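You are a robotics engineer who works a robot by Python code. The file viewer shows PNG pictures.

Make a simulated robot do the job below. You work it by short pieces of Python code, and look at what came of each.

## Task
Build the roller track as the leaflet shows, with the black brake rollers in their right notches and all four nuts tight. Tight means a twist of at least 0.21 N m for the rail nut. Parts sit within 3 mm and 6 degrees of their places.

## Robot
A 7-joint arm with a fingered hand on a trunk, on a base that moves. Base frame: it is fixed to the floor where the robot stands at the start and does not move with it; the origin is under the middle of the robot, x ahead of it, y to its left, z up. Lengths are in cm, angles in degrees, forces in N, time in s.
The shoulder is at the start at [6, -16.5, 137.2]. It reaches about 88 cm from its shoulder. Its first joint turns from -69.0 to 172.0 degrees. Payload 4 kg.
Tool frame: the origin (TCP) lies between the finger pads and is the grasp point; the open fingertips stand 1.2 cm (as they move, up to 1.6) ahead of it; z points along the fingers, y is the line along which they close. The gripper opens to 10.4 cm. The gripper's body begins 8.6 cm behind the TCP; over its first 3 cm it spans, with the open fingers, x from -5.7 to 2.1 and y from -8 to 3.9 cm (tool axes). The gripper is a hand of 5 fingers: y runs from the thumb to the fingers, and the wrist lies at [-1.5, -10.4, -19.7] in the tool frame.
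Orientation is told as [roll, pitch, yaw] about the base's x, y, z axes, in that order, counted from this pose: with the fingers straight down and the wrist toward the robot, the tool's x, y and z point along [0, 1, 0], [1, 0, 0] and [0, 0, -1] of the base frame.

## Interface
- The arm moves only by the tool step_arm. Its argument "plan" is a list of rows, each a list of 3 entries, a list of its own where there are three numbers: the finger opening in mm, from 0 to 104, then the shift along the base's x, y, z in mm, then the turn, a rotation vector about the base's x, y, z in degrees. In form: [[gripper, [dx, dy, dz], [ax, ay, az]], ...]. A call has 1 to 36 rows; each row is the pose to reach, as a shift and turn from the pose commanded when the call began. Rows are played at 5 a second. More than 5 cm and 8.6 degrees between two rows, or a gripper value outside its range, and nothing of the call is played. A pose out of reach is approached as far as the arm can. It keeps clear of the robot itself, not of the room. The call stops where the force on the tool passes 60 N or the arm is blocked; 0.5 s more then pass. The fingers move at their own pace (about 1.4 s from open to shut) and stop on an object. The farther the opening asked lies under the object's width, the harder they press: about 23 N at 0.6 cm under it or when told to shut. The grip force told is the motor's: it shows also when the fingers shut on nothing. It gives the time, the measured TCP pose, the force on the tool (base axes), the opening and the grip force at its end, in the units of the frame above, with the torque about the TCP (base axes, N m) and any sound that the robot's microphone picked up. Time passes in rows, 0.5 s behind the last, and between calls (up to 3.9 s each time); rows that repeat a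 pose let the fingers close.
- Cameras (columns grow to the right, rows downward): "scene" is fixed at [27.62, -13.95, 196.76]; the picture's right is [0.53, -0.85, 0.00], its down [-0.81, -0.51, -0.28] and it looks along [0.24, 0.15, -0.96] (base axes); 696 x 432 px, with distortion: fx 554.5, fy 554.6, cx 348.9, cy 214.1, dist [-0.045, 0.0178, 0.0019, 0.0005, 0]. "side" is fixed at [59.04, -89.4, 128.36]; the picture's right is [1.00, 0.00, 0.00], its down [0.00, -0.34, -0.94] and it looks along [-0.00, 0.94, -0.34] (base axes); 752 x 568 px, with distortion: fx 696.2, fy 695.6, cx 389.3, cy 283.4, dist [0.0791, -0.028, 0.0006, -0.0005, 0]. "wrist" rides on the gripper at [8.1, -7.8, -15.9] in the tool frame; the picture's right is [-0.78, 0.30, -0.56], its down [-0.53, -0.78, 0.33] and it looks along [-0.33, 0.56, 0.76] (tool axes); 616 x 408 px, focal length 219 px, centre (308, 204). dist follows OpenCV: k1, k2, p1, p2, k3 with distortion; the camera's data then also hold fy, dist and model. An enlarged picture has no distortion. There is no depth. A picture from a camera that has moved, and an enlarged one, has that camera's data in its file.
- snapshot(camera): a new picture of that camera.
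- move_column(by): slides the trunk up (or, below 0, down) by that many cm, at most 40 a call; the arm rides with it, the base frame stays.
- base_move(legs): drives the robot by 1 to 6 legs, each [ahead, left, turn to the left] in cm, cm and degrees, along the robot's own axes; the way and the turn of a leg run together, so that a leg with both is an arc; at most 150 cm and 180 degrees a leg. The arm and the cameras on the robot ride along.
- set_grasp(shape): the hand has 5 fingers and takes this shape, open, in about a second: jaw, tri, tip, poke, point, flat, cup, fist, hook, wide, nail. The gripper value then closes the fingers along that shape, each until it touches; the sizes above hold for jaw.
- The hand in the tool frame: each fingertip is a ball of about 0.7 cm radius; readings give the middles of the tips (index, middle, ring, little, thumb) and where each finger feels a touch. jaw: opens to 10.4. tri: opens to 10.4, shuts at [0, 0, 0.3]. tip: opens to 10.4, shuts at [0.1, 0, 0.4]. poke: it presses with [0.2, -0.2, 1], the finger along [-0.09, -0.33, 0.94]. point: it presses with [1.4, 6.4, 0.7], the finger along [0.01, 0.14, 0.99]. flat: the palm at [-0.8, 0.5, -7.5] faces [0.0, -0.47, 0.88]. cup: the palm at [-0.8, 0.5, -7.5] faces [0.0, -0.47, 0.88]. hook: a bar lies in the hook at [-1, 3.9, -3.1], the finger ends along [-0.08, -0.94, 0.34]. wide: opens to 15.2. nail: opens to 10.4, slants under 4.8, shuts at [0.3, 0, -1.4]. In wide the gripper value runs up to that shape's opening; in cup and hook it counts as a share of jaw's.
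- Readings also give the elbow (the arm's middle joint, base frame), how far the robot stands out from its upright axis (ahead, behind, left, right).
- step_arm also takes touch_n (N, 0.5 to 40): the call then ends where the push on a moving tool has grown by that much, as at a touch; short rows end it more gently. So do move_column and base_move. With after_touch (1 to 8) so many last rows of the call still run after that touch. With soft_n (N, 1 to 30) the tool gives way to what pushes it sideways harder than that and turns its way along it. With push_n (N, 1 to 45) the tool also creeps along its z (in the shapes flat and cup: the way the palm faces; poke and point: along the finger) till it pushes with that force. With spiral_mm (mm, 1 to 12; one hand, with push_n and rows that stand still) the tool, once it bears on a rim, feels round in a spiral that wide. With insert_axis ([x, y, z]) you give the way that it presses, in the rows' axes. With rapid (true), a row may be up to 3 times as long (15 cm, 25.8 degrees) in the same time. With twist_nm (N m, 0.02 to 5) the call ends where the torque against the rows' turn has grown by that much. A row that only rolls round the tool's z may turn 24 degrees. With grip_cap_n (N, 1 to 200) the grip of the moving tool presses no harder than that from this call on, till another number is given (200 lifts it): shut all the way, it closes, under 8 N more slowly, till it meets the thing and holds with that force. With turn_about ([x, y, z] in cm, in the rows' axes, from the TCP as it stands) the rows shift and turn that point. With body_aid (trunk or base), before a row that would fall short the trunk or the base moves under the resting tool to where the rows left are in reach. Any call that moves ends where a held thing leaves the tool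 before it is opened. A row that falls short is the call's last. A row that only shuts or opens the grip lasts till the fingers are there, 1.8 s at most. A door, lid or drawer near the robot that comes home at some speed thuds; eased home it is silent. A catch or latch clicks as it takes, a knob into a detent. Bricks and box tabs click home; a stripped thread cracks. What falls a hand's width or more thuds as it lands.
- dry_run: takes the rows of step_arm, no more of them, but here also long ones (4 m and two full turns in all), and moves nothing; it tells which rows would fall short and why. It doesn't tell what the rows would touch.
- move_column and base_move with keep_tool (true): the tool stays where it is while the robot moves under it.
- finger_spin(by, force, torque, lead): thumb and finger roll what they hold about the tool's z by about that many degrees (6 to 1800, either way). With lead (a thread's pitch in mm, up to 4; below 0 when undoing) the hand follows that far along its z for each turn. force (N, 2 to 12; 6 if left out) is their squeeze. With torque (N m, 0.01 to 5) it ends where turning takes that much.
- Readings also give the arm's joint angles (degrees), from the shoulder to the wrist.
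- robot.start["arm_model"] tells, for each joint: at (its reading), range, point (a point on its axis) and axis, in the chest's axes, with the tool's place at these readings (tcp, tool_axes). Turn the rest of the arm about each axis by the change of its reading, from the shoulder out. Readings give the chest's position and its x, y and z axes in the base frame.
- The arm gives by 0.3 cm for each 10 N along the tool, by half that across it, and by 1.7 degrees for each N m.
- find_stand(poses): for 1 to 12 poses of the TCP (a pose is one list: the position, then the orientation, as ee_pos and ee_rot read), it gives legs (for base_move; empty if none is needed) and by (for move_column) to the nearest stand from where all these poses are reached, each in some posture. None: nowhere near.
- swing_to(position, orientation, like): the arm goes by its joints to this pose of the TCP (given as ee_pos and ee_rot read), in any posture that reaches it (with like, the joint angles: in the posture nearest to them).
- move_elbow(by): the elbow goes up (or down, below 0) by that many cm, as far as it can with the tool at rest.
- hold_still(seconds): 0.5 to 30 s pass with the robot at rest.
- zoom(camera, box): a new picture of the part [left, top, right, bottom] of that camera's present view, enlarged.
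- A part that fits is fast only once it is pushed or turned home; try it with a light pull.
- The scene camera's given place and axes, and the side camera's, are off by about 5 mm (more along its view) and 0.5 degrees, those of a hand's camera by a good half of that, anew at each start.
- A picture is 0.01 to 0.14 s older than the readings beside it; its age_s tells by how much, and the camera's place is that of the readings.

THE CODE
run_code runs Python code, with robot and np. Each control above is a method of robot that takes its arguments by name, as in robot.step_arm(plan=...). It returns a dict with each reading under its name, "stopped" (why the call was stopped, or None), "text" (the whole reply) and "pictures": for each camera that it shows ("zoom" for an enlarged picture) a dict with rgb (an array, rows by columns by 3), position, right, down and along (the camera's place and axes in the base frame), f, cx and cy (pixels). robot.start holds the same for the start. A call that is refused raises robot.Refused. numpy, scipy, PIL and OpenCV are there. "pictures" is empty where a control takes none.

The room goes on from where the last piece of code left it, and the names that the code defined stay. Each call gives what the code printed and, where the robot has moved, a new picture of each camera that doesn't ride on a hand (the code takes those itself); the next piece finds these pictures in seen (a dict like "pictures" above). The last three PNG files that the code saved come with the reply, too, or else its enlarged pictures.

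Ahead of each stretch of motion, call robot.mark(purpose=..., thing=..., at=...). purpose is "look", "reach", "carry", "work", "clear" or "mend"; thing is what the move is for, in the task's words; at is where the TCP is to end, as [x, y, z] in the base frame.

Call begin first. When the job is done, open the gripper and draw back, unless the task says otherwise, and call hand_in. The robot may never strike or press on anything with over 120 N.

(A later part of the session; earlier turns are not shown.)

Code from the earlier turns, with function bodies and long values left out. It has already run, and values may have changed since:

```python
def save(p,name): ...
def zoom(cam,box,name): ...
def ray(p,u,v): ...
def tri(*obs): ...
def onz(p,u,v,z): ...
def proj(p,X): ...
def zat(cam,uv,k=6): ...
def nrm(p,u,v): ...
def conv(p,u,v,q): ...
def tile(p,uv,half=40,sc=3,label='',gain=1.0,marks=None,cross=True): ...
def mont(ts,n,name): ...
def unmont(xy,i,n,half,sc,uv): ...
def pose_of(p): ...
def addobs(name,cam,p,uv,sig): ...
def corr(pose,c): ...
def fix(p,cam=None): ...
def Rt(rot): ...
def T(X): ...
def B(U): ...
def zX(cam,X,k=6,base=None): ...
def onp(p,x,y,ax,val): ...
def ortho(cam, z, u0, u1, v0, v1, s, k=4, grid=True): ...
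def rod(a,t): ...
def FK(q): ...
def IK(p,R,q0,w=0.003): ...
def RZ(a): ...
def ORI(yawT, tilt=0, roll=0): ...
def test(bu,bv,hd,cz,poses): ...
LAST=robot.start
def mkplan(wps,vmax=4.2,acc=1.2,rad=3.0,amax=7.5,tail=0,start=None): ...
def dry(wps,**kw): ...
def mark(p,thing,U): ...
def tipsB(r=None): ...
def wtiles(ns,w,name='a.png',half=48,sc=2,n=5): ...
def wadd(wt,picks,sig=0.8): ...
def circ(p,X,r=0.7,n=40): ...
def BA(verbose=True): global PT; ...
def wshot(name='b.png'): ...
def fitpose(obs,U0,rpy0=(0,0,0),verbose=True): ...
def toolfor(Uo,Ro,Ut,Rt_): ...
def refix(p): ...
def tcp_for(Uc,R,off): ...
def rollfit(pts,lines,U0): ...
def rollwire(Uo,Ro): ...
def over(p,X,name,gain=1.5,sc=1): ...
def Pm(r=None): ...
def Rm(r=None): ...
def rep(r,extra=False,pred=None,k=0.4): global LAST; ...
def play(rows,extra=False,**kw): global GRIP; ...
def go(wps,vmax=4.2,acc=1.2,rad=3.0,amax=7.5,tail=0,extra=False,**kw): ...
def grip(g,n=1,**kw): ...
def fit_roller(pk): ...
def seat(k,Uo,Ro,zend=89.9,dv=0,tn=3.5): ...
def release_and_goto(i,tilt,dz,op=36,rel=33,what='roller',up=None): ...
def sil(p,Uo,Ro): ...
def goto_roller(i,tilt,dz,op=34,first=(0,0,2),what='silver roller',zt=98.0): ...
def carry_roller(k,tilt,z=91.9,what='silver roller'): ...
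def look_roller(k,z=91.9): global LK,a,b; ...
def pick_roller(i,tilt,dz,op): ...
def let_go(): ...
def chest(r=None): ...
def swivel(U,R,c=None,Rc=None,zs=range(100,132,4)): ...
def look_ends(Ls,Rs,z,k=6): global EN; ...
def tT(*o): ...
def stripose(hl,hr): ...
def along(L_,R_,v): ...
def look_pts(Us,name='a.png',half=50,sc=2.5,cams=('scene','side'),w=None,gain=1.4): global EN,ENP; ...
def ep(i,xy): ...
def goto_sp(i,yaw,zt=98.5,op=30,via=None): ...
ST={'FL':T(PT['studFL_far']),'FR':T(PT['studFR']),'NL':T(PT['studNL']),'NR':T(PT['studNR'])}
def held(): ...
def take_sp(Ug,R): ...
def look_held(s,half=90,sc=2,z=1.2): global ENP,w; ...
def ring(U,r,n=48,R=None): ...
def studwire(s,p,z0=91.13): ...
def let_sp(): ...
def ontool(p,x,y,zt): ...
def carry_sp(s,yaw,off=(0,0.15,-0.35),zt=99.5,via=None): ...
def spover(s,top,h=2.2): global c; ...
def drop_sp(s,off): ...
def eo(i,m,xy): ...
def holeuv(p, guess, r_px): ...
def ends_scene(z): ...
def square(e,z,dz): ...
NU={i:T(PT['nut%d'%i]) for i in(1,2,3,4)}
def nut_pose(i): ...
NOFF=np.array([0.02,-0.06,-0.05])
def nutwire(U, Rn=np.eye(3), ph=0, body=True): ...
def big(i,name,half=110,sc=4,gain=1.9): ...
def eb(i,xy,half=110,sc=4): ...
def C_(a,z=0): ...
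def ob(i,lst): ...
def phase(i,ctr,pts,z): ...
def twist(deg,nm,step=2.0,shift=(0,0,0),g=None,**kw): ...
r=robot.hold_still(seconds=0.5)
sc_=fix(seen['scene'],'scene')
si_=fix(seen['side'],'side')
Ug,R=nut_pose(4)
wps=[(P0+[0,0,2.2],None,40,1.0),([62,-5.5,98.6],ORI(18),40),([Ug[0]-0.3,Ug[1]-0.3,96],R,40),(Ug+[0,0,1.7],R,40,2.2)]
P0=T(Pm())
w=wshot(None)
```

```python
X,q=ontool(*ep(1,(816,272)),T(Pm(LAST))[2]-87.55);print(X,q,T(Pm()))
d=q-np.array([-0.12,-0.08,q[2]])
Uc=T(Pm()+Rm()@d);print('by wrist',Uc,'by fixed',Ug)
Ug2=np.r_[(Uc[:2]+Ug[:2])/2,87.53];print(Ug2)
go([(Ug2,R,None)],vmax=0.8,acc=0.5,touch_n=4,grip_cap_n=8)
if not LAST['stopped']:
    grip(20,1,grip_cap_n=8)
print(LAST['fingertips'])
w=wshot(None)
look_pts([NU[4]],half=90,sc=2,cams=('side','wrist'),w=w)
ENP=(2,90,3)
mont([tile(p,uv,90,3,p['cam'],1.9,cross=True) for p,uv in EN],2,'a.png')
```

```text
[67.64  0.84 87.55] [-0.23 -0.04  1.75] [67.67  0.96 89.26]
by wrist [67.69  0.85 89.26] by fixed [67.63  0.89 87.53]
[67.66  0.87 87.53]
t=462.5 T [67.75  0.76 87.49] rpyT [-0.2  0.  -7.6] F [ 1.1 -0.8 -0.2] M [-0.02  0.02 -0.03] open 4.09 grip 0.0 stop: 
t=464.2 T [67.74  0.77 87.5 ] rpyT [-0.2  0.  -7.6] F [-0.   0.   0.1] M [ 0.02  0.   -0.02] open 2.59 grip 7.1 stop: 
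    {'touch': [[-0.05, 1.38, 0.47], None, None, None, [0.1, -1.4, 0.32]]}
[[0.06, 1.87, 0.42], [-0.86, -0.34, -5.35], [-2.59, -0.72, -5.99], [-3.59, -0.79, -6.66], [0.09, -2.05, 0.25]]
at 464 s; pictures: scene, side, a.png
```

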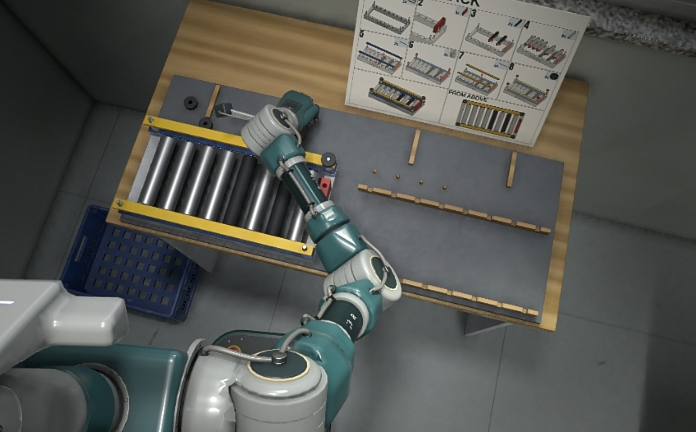

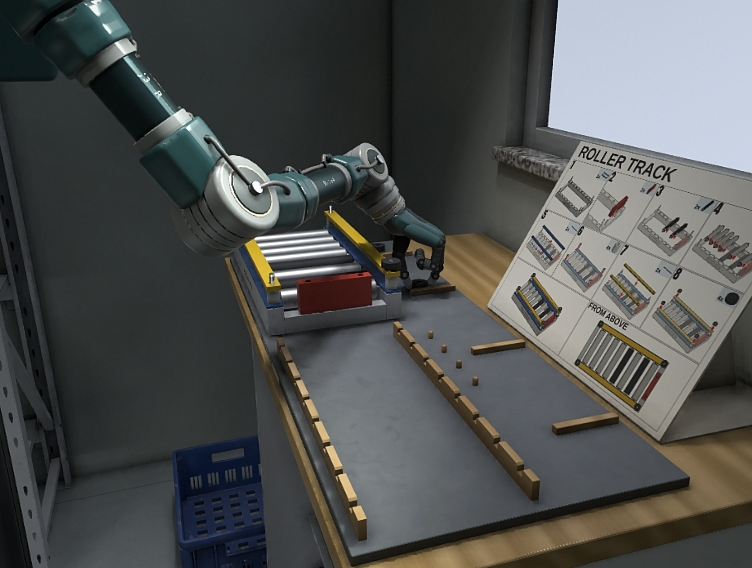

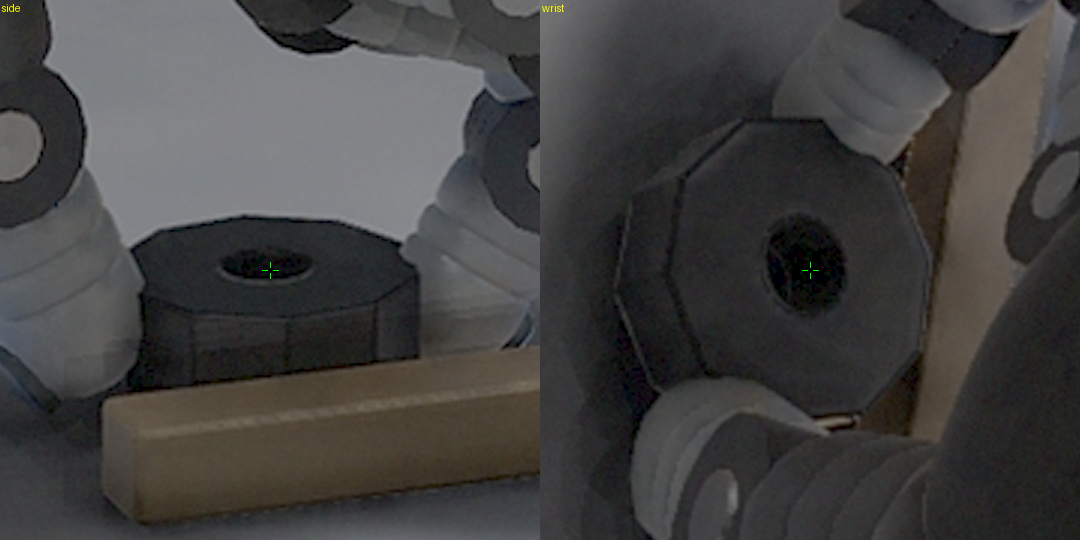

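```python
X,q=ontool(*ep(1,(806,264)),T(Pm(LAST))[2]-87.56);print(q)
for yw in (45,55,70):
    R2=ORI(yw);Uh=tcp_for(ST['NR']+[0,0,0.5+1.4],R2,NOFF);P0=T(Pm())
    wps=[(P0+[0,0,3],None,None,1.5),([66.0,0.3,99.0],ORI(0),None),([Uh[0]+2,Uh[1]+0.7,99.6],R2,None),(Uh,R2,None,1.2),(Uh-[0,0,2],R2,None),(Uh-[0,0,2],ORI(yw-55),None)]
    print(yw);dry(wps)
```

```text
[ 0.19 -0.1  -0.06]
45
25 every row is in reach
fingertips at the last pose, as now bent (base frame): [[43.6, 5.0, 95.2], [41.6, 3.8, 100.8], [41.4, 2.1, 101.5], [41.5, 1.0, 102.1], [39.7, 4.5, 95.2]]
55
27 every row is in reach
fingertips at the last pose, as now bent (base frame): [[43.5, 5.3, 95.2], [41.7, 3.7, 100.8], [41.9, 2.1, 101.5], [42.1, 1.0, 102.1], [39.8, 4.1, 95.2]]
70
29 every row is in reach
fingertips at the last pose, as now bent (base frame): [[43.3, 5.8, 95.2], [42.0, 3.8, 100.8], [42.5, 2.2, 101.5], [43.1, 1.3, 102.1], [40.0, 3.7, 95.2]]
at 464 s; pictures: scene, side
```

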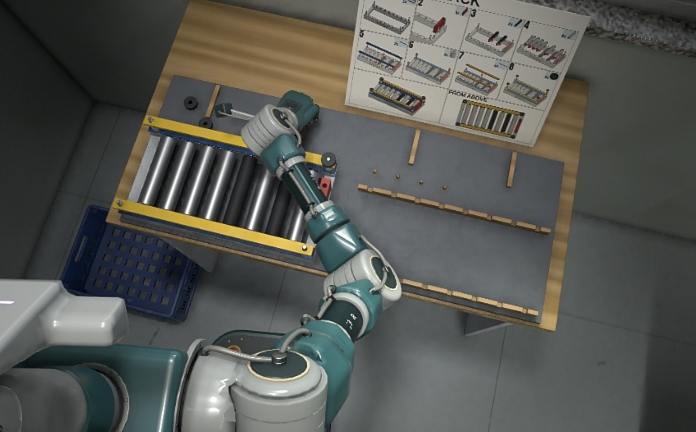

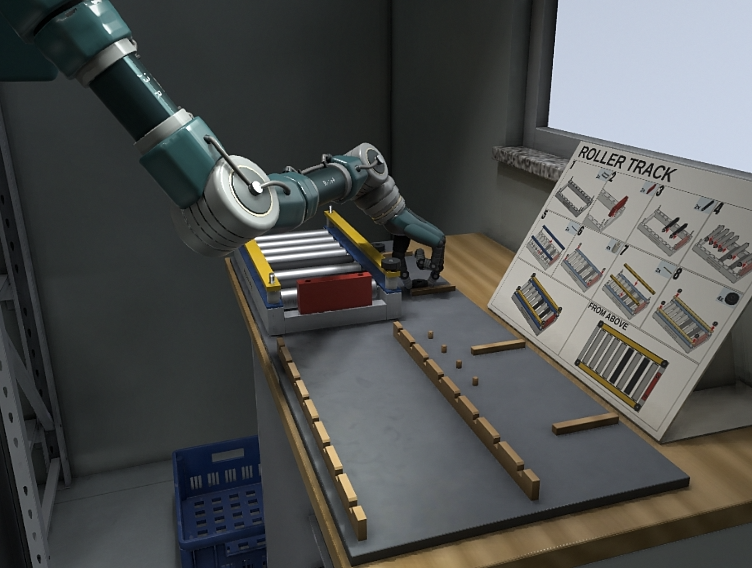

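```python
WM=np.array([[-0.78,0.30,-0.56],[-0.53,-0.78,0.33],[-0.33,0.56,0.76]]);u_,s_,vt_=np.linalg.svd(WM);WM=u_@vt_
WP=np.array([8.1,-7.8,-15.9])
def intool(p,x,y,zt,bias=(0,0,0)):
    o,d=ray(p,x,y);c=np.array([w['right'],w['down'],w['along']])@d;dt=WM.T@c
    return WP+dt*(zt-WP[2])/dt[2]-np.array(bias)
print('held nut in tool (nominal mount)',intool(*ep(1,(806,264)),-0.06))
print(Rm(LAST).T@(np.array(w['position'])-Pm(LAST)), Rm(LAST).T@(np.array(EN[1][0]['position'])-Pm(LAST)))
R2=ORI(55);Uh=tcp_for(ST['NR']+[0,0,0.5+1.4],R2,NOFF);P0=T(Pm())
wps=[(P0+[0,0,3],None,None,1.5),([66.5,0.5,99.0],ORI(0),None),([Uh[0]+2,Uh[1]+0.7,99.6],R2,None),(Uh,R2,None,1.2)]
mark('carry','nut',Uh)
go(wps,vmax=3.8)
print(held(),LAST['touch'])
look_held('NR',half=110,sc=1.8,z=1.2)
big(1,'b.png');big(2,'c.png')
```

```text
held nut in tool (nominal mount) [ 0.3  -0.07 -0.06]
[  8.28  -7.94 -16.07] [  7.86  -7.68 -15.61]
t=468.1 T [40.94 -9.1  97.65] rpyT [ 0.  -0.1 55. ] F [-0.2  0.3  0.7] M [ 0.    0.03 -0.01] open 2.65 grip 7.7 stop: 
    {'touch': [[-0.06, 1.42, 0.32], None, None, None, [0.0, -1.42, 0.16]]}
True [[-0.06, 1.42, 0.32], None, None, None, [0.0, -1.42, 0.16]]
at 468 s; pictures: scene, side, a.png, b.png, c.png
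```

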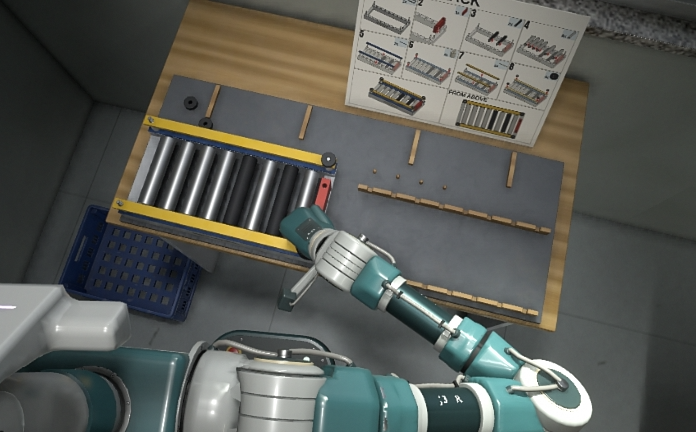

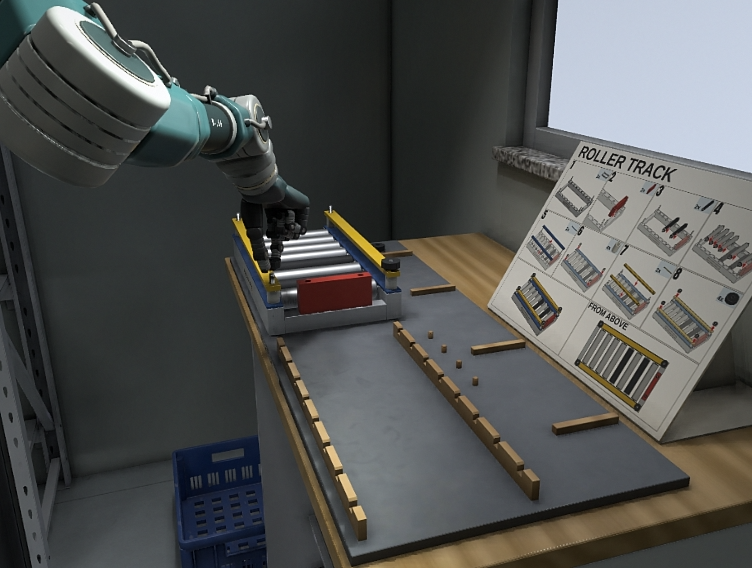

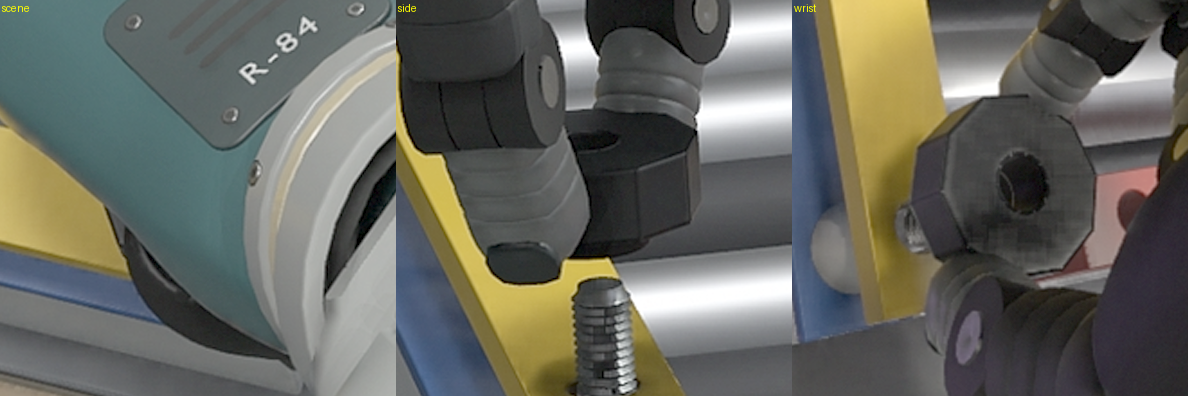

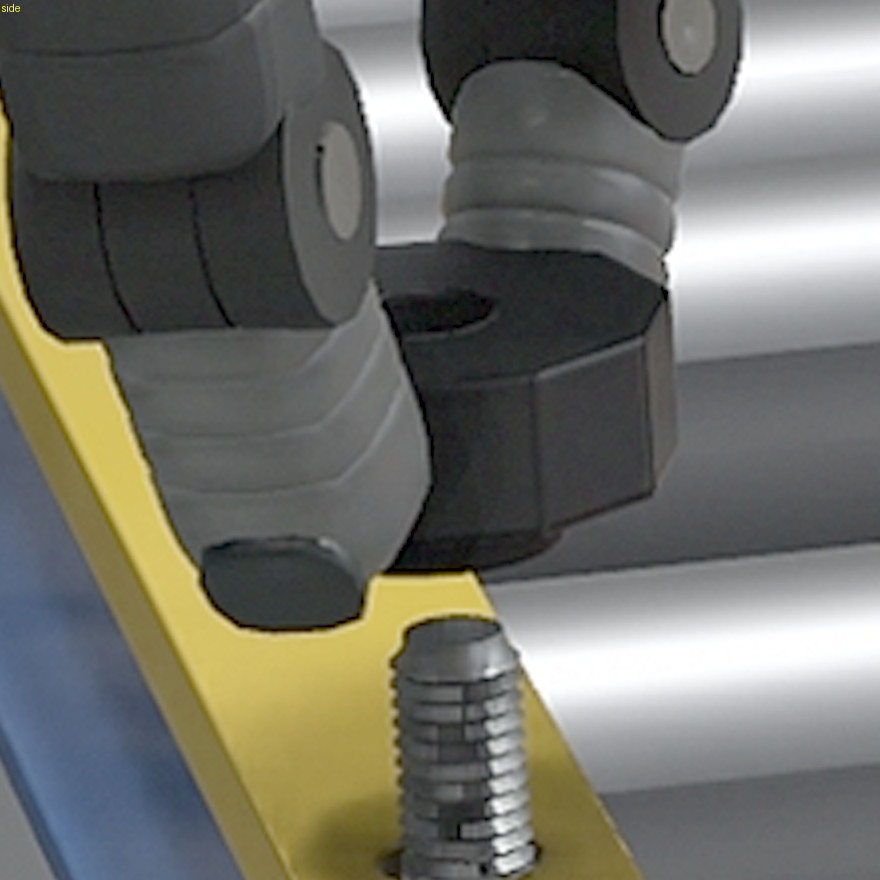

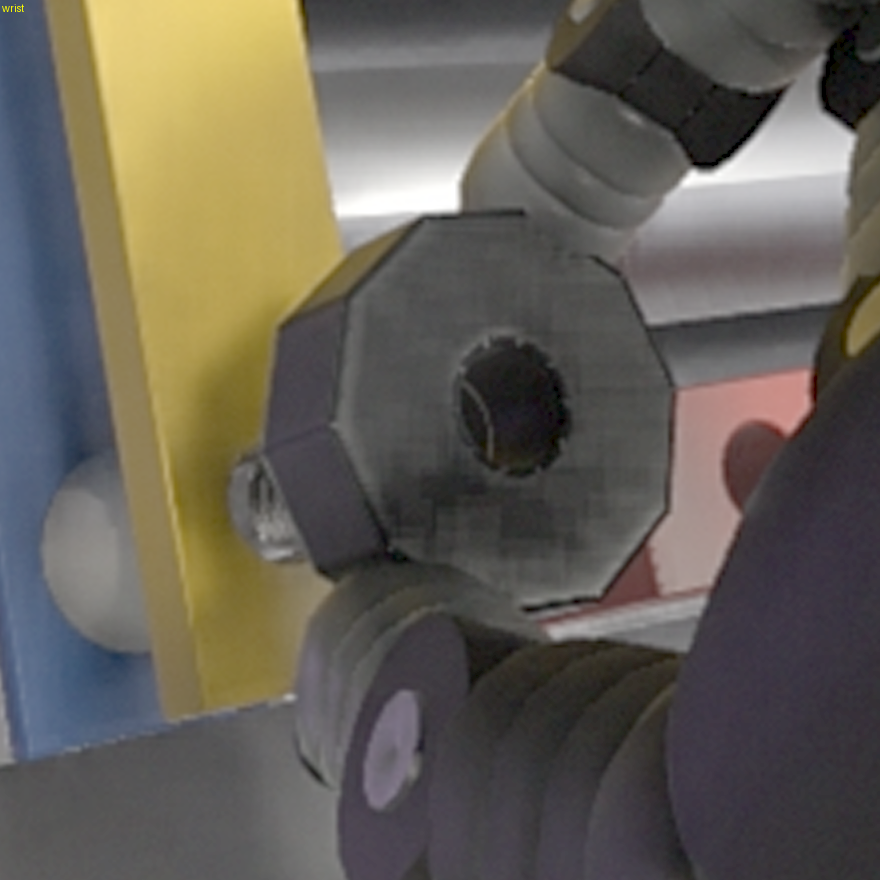

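```python
a0=55+18
o_si=ob(1,[(C_(a0-72),(667,289)),(C_(a0-108),(645,337)),(C_(a0-108,-1),(652,492)),(C_(a0-144),(534,377)),(C_(a0-144,-1),(541,532))])
o_w=ob(2,[(C_(a0),(525,213)),(C_(a0+36),(423,218)),(C_(a0+72),(349,297)),(C_(a0+108),(333,424)),(C_(a0+144),(388,550)),(C_(a0+216),(600,600)),(C_(a0+252),(668,510)),(C_(a0+288),(673,388)),(C_(a0+324),(620,275)),(C_(a0+72,-1),(281,326)),(C_(a0+108,-1),(262,450)),([0,0,0],(512,407))])
U0=ST['NR']+[0,0,2]
Uw,Rw=fitpose(o_w,U0);print('bottom',Uw+Rw@[0,0,-1.4])
Ua,Ra=fitpose(o_w+o_si,U0);print('bottom',Ua+Ra@[0,0,-1.4])
Us,Rs=fitpose(o_si,U0);print('bottom',Us+Rs@[0,0,-1.4])
print('stud top from side',onp(*eb(1,(453,632)),1,ST['NR'][1]),onp(*eb(1,(453,632)),2,95.59))
print('nut hole from side at z',[onp(*eb(1,(424,311)),2,z) for z in (97.5,97.6,97.7)])
print('nut hole from wrist at z',[onp(*eb(2,(512,407)),2,z) for z in (97.5,97.6,97.7)])
tT(eb(1,(424,311)),eb(2,(512,407)))
p,uv=EN[2]
tile(p,uv,110,4,'w',1.9,marks=proj(p,np.vstack([studwire('NR',p,94.14),ring([*ST['NR'][:2],94.14],.5),ring([*ST['NR'][:2],94.14],.39)])),cross=False).save('a.png')
```

```text
pose [41.23 -9.15 97.32 -0.05  0.62 -2.79] res(cm) 0.02 0.01
bottom [41.21 -9.15 95.92]
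pose [40.93 -9.21 97.72  1.95  4.32 -2.38] res(cm) 0.09 0.042
bottom [40.83 -9.16 96.32]
pose [41.24 -6.83 96.82  0.92  0.56 -2.45] res(cm) 0.007 0.004
bottom [41.23 -6.81 95.42]
stud top from side [40.93 -9.26 95.57] [40.92 -9.33 95.59]
nut hole from side at z [array([40.92, -8.96, 97.5 ]), array([40.88, -9.27, 97.6 ]), array([40.83, -9.58, 97.7 ])]
nut hole from wrist at z [array([41.11, -9.18, 97.5 ]), array([41.04, -9.19, 97.6 ]), array([40.97, -9.2 , 97.7 ])]
[40.94 -9.2  97.62] [0.07, 0.07]
at 468 s; pictures: a.png
```

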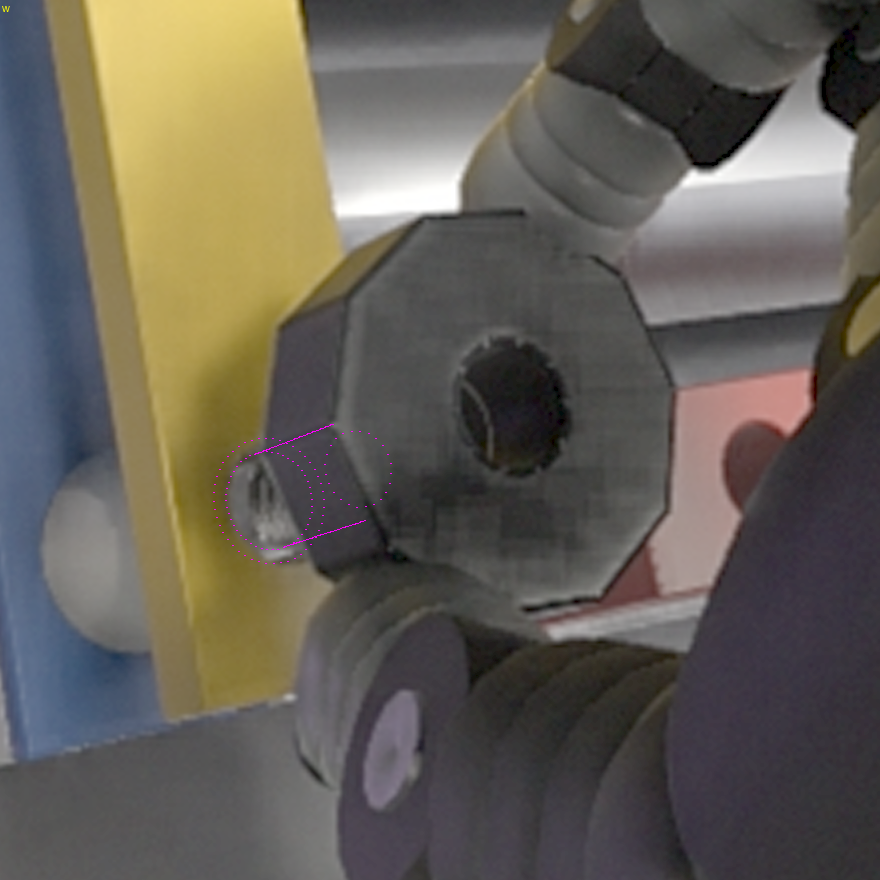

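```python
P0=T(Pm());d=np.array([0.07,-0.13,0])
mark('carry','nut',P0+d-[0,0,1.6])
go([(P0+d-[0,0,0.2],None,None),(P0+d-[0,0,1.85],None,None)],vmax=0.15,acc=0.3,rad=0.1,touch_n=2.5)
look_held('NR',half=110,sc=1.8,z=0.3)
big(1,'b.png');big(2,'c.png')
```

```text
t=471.2 T [40.99 -9.38 96.03] rpyT [ 0.  0. 55.] F [1.2 1.2 1. ] M [-0.06  0.05  0.01] open 2.53 grip 8.5 stop: stopped in row 13: the force on the tool changed by as much as was asked; the commanded po
    {'touch': [[0.01, 1.43, 0.42], None, None, None, [0.09, -1.39, 0.36]]}
at 471 s; pictures: scene, side, a.png, b.png, c.png
```

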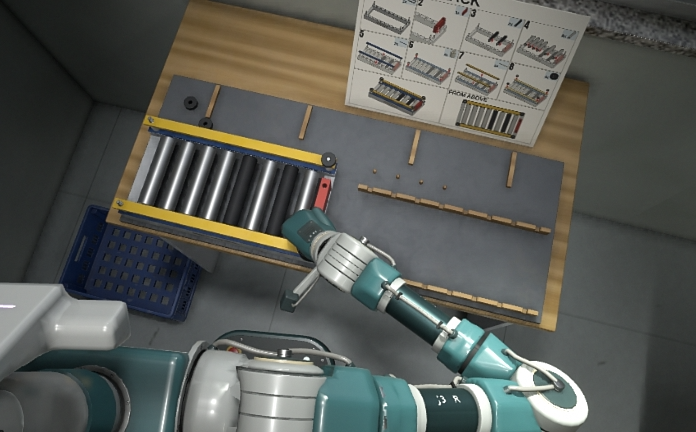

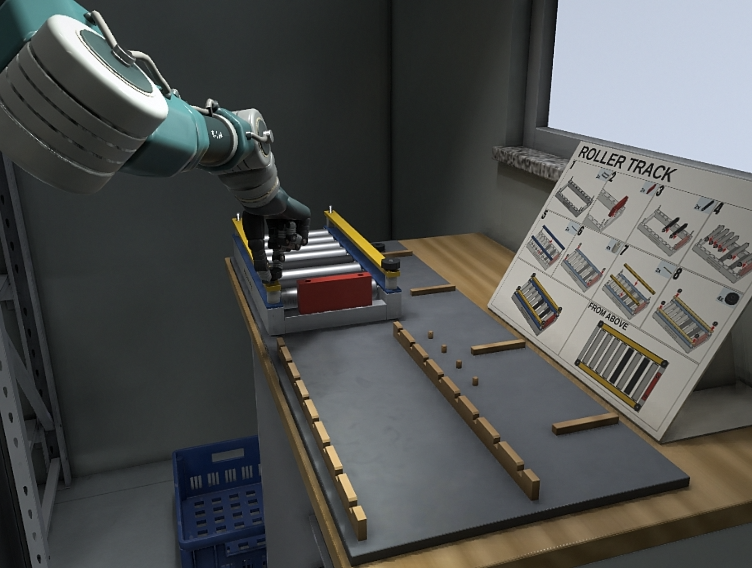

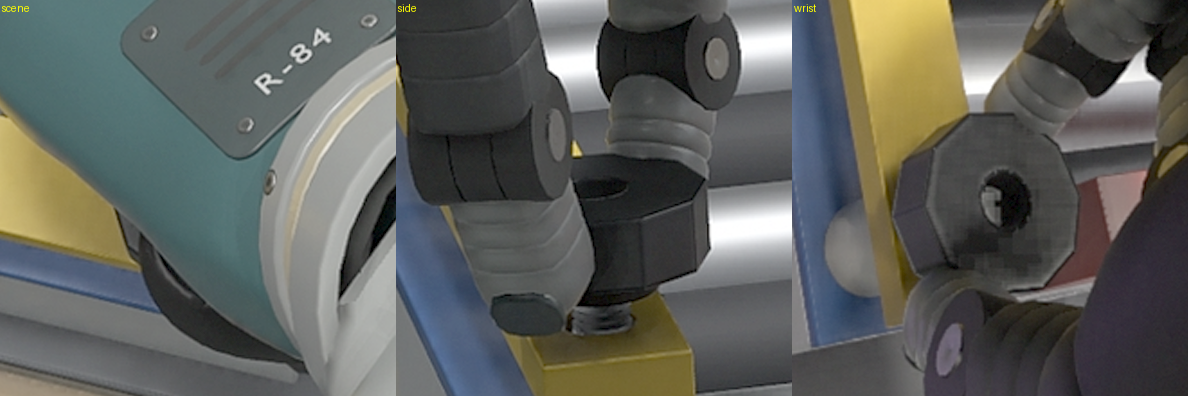

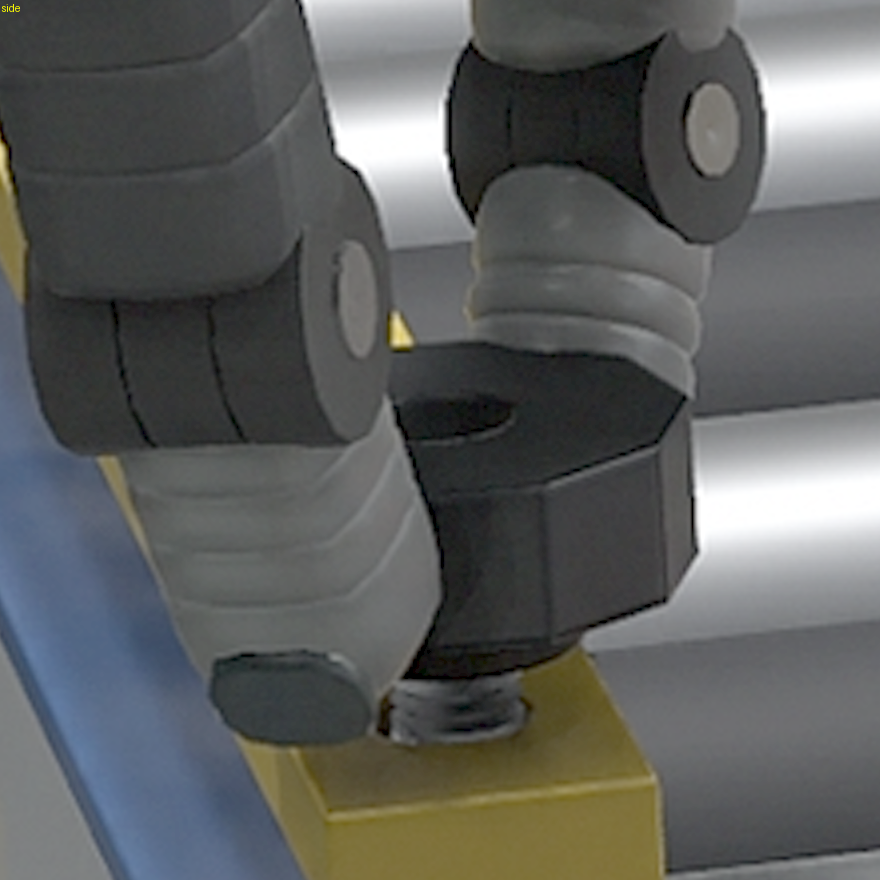

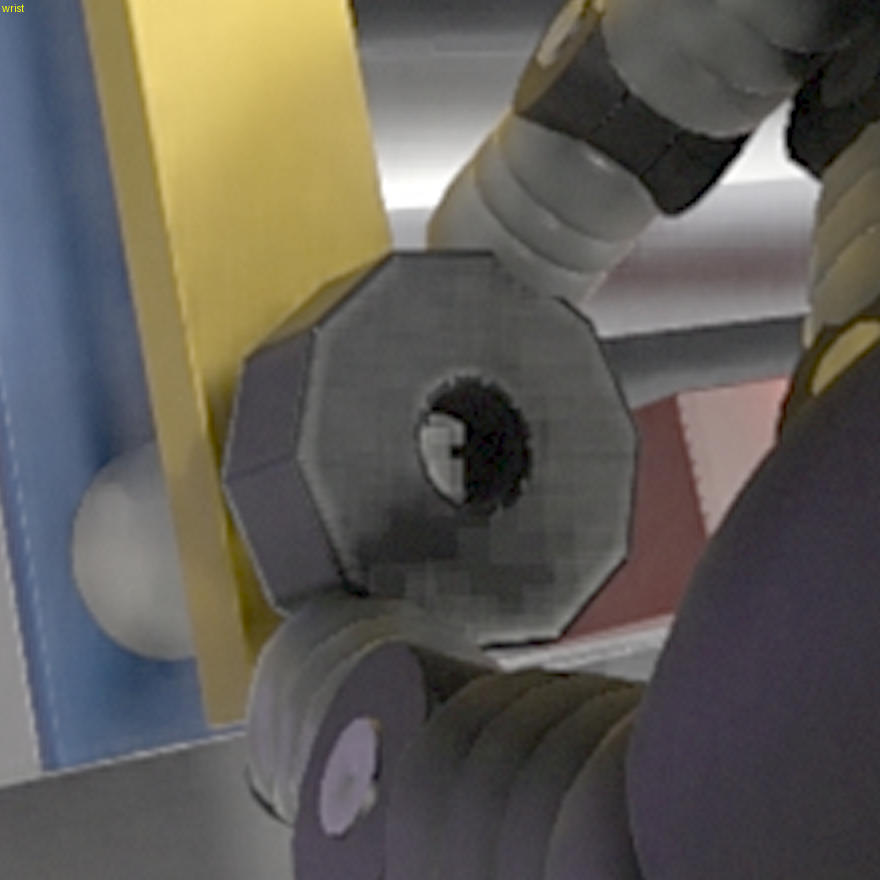

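```python
mark('work','nut',T(Pm())-[0,0,0.5])
r=robot.finger_spin(by=1500,force=7,torque=0.08,lead=1.5)
rep(r,True)
look_held('NR',half=110,sc=1.8,z=0.3)
big(1,'b.png');big(2,'c.png')
```

```text
t=524.7 T [40.97 -9.33 95.61] rpyT [ 0.1 -0.1 55. ] F [-0.7 -0.9 -0.2] M [-0.03 -0.01 -0.01] open 3.38 grip 0.0 stop: the twist at the wrist rose to the torque asked for
    {'fingers rolled': 1161.0, 'strokes': 27}
clock: 524.7
ee_pos: [41.78, 4.5, 95.61]
ee_rot: [0.1, -0.1, 74.0]
wrist_force: [-0.4, -1.1, -0.2]
moment: [-0.02, -0.02, -0.01]
opening: 3.38
finger_force: 0.0
shape: tip
fingertips: [[-0.03, 2.35, 0.39], [-0.8, -0.31, -5.21], [-2.53, -0.57, -5.91], [-3.78, -0.69, -6.49], [0.15, -2.31, 0.28]]
joint angles: [1.0, 67.5, -42.9, 133.4, 35.0, -43.2, 15.4]
elbow: [35.86, -36.74, 122.89]
trunk travel left (down, up): [-86.4, 4.6]
robot x, y, heading: [6.81, 1.95, 27.6]
stands out: [38.2, 24.0, 24.0, 55.4]
chest position: [7.33, 1.58, 136.86]
chest axes: [[0.8864, 0.4629, -0.0009], [-0.4629, 0.8864, 0.0031], [0.0023, -0.0023, 1.0]]
fingers rolled: 1161.0
strokes: 27
stopped: the twist at the wrist rose to the torque asked for
at 525 s; pictures: scene, side, a.png, b.png, c.png
```

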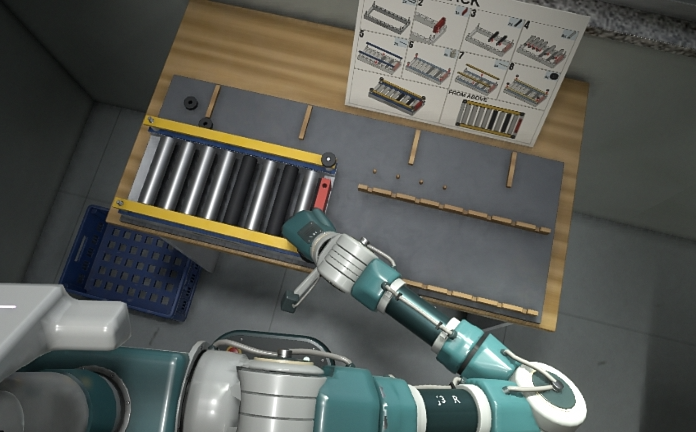

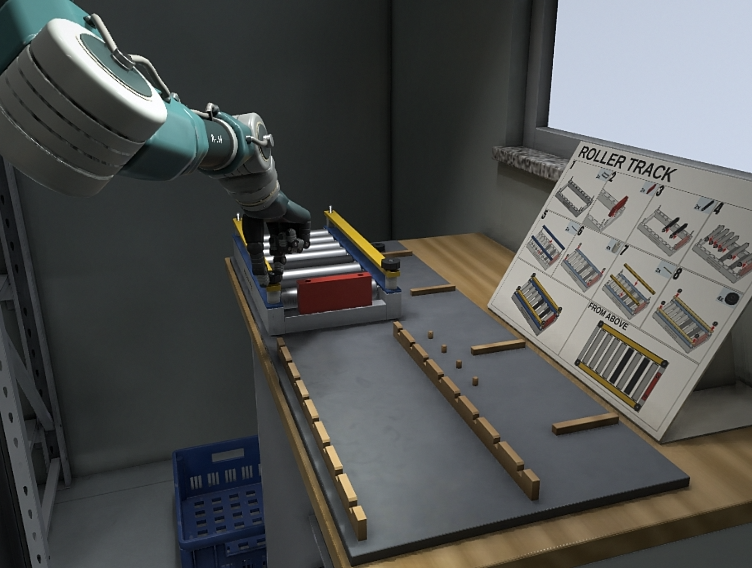

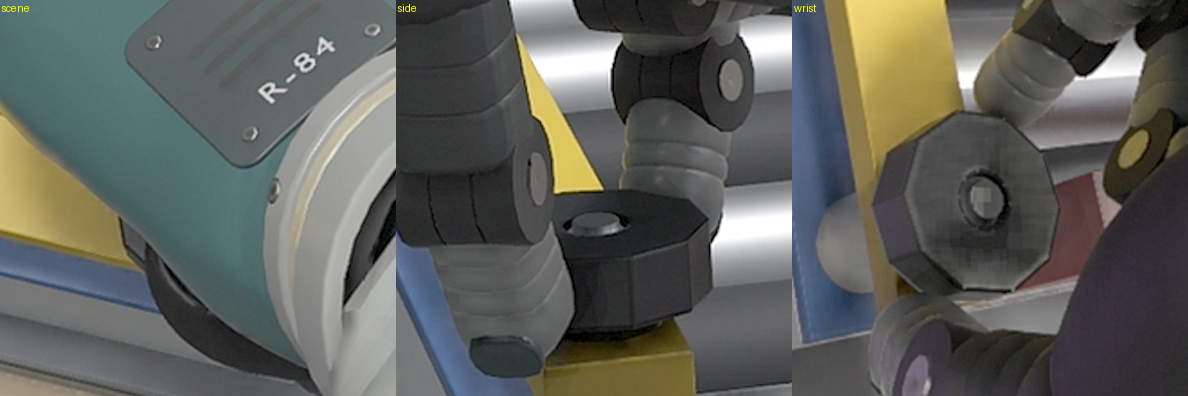

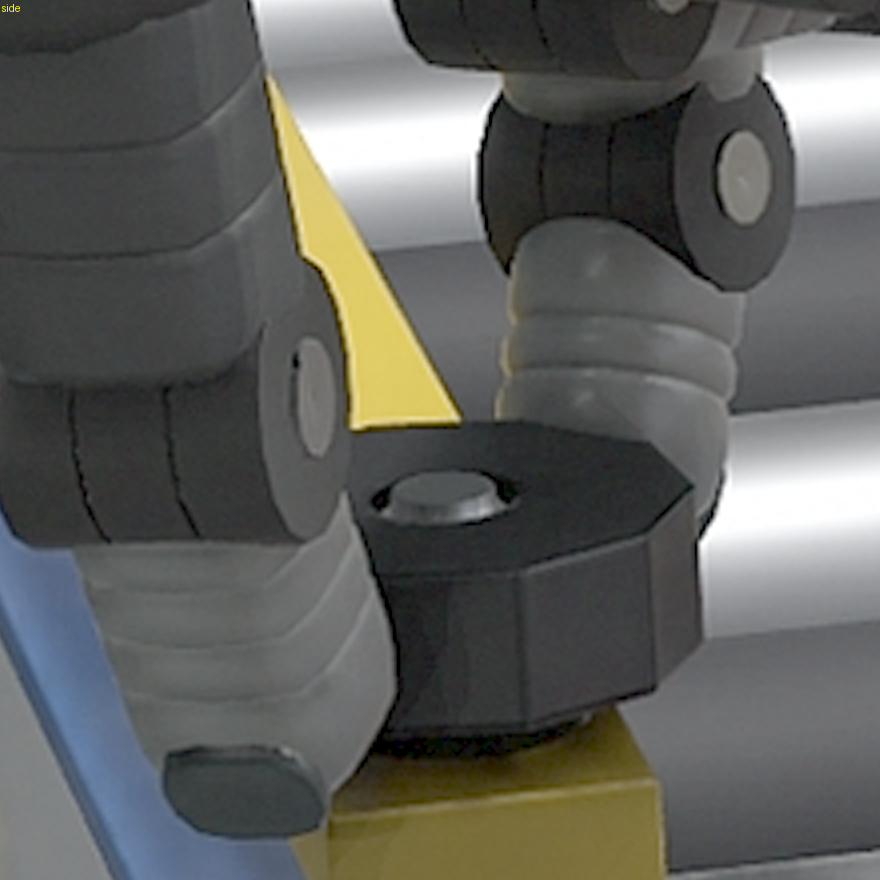

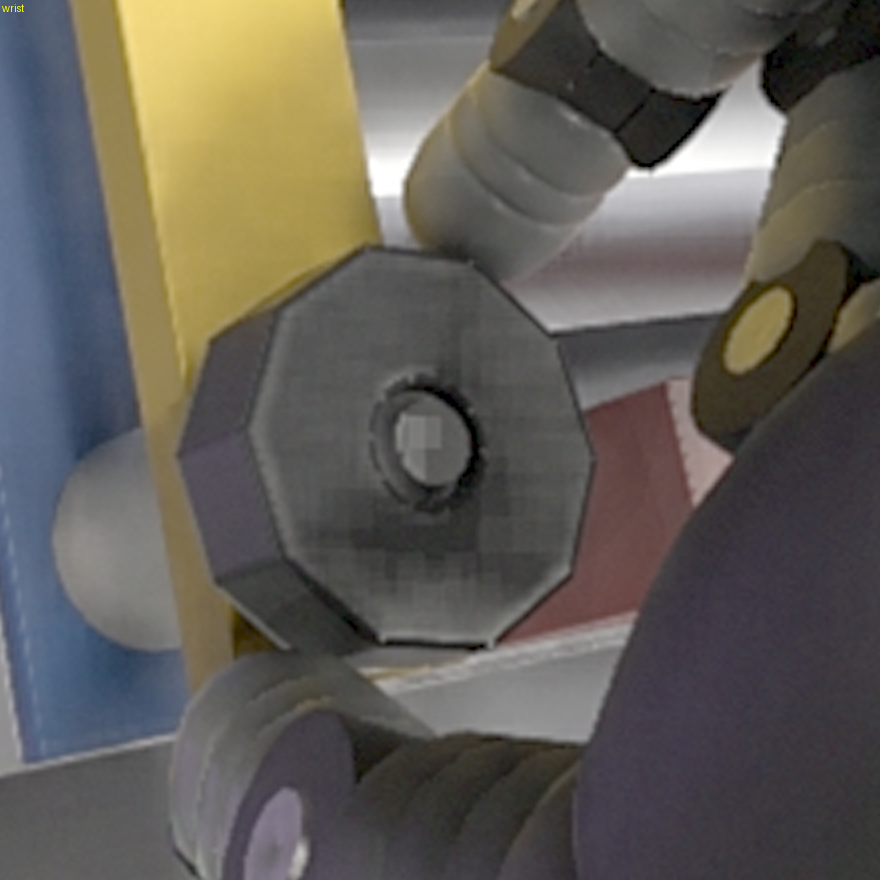

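```python
ph=phase(2,(427,443),[(470,262),(370,247),(280,310),(248,430),(285,555),(380,640),(490,645),(572,575),(594,462),(556,335)],95.53)
print('in tool',intool(*eb(2,(427,443)),T(Pm())[2]-95.53,bias=(0.27,-0.02,0)), T(Pm()))
print(Rm().T@(B([40.93,-9.28,95.53])-Pm()))
print(robot.dry_run(plan=[[15,[0,0,0],[0,0,-a]] for a in range(10,101,10)])['text'])
```

```text
centre [41.05 -9.23 95.53] angles [  61.    95.6  133.1  169.7 -155.3 -119.   -83.   -47.1  -12.3   26.1] corner phase 24.884946329143936 flat phase 6.884946329143936
in tool [-0.06  0.09  0.08] [40.97 -9.33 95.61]
[0.06 0.02 0.08]
every row is in reach
fingertips at the last pose, as now bent (base frame): [[43.9, 3.6, 95.1], [41.2, 4.0, 100.7], [40.2, 2.6, 101.4], [39.6, 1.6, 102.0], [39.8, 5.7, 95.2]]
at 525 s; pictures: scene, side
```

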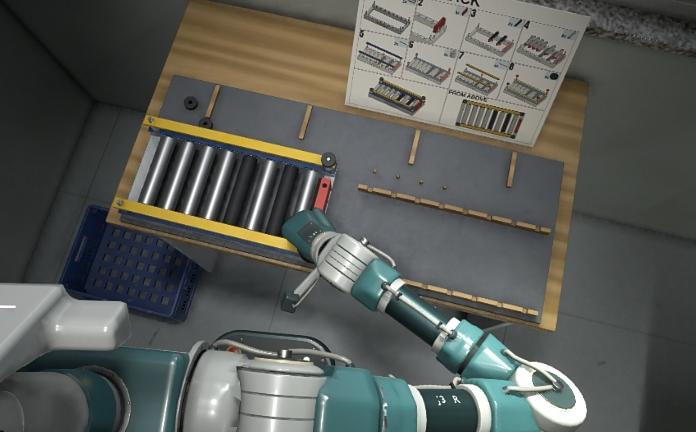

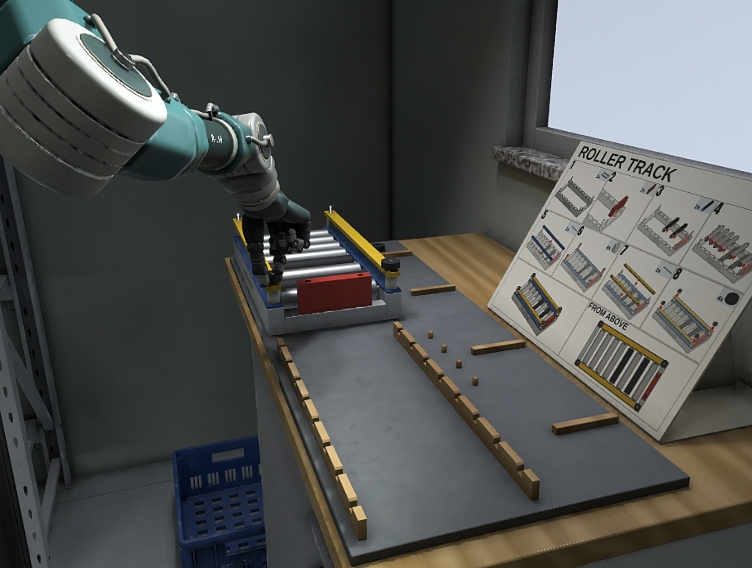

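```python
GRIP=33.8
P0=T(Pm());Ut=np.array([40.96,-9.28,95.45])
mark('work','nut',Ut)
go([(Ut,ORI(44),34)],vmax=2,acc=1.5)
grip(15,1,grip_cap_n=24)
print(LAST['fingertips'])
twist(75,0.28,step=3)
print(LAST['text'])
look_held('NR',half=110,sc=1.8,z=0.3)
big(1,'b.png');big(2,'c.png')
```

```text
t=525.8 T [41.16 -9.43 95.31] rpyT [ 0.2  0.1 44. ] F [0.  0.1 0. ] M [0.   0.03 0.  ] open 3.49 grip 0.0 stop: 
t=527.7 T [41.11 -9.45 95.32] rpyT [ 0.1  0.1 43.7] F [-0.  -0.8 -0. ] M [ 0.01 -0.01 -0.06] open 2.19 grip 23.1 stop: 
    {'touch': [[0.09, 1.5, 0.34], None, None, None, [-0.03, -1.41, 0.35]]}
[[0.01, 1.82, 0.41], [-0.92, -0.35, -5.75], [-2.5, -0.71, -6.41], [-3.59, -0.63, -6.88], [0.09, -1.89, 0.26]]
t=532.0 T [41.07 -9.32 95.37] rpyT [ 0.3 -0.1  9.1] F [ 1.6 -1.3  0.3] M [-0.03  0.04  0.27] open 2.09 grip 22.9 stop: stopped in row 13: the torque grew by the amount asked; the commanded pose is now the meas
    {'touch': [[0.05, 1.4, 0.32], None, None, None, [0.19, -1.39, 0.3]]}
clock: 532.0
ee_pos: [41.87, 4.55, 95.37]
ee_rot: [0.3, -0.1, 28.1]
wrist_force: [1.9, -0.7, 0.3]
moment: [-0.04, 0.03, 0.27]
opening: 2.09
finger_force: 22.9
shape: tip
fingertips: [[0.05, 1.71, 0.26], [-0.92, -0.12, -5.86], [-2.5, -0.41, -6.64], [-3.69, -0.5, -7.11], [0.22, -1.87, 0.29]]
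touch: [[0.05, 1.4, 0.32], -, -, -, [0.19, -1.39, 0.3]]
joint angles: [-14.3, 45.2, -33.0, 139.1, -3.1, -74.9, 54.1]
elbow: [26.76, -32.79, 112.35]
joints allow a turn about the tool's z of: [90.0, -300.0]
trunk travel left (down, up): [-86.4, 4.6]
robot x, y, heading: [6.81, 1.96, 27.6]
stands out: [36.6, 24.0, 24.0, 47.9]
chest position: [7.3, 1.62, 136.86]
chest axes: [[0.8863, 0.4631, -0.0008], [-0.4631, 0.8863, 0.0028], [0.002, -0.0021, 1.0]]
stopped in row 13: the torque grew by the amount asked; the commanded pose is now the measured one
at 532 s; pictures: scene, side, a.png, b.png, c.png
```

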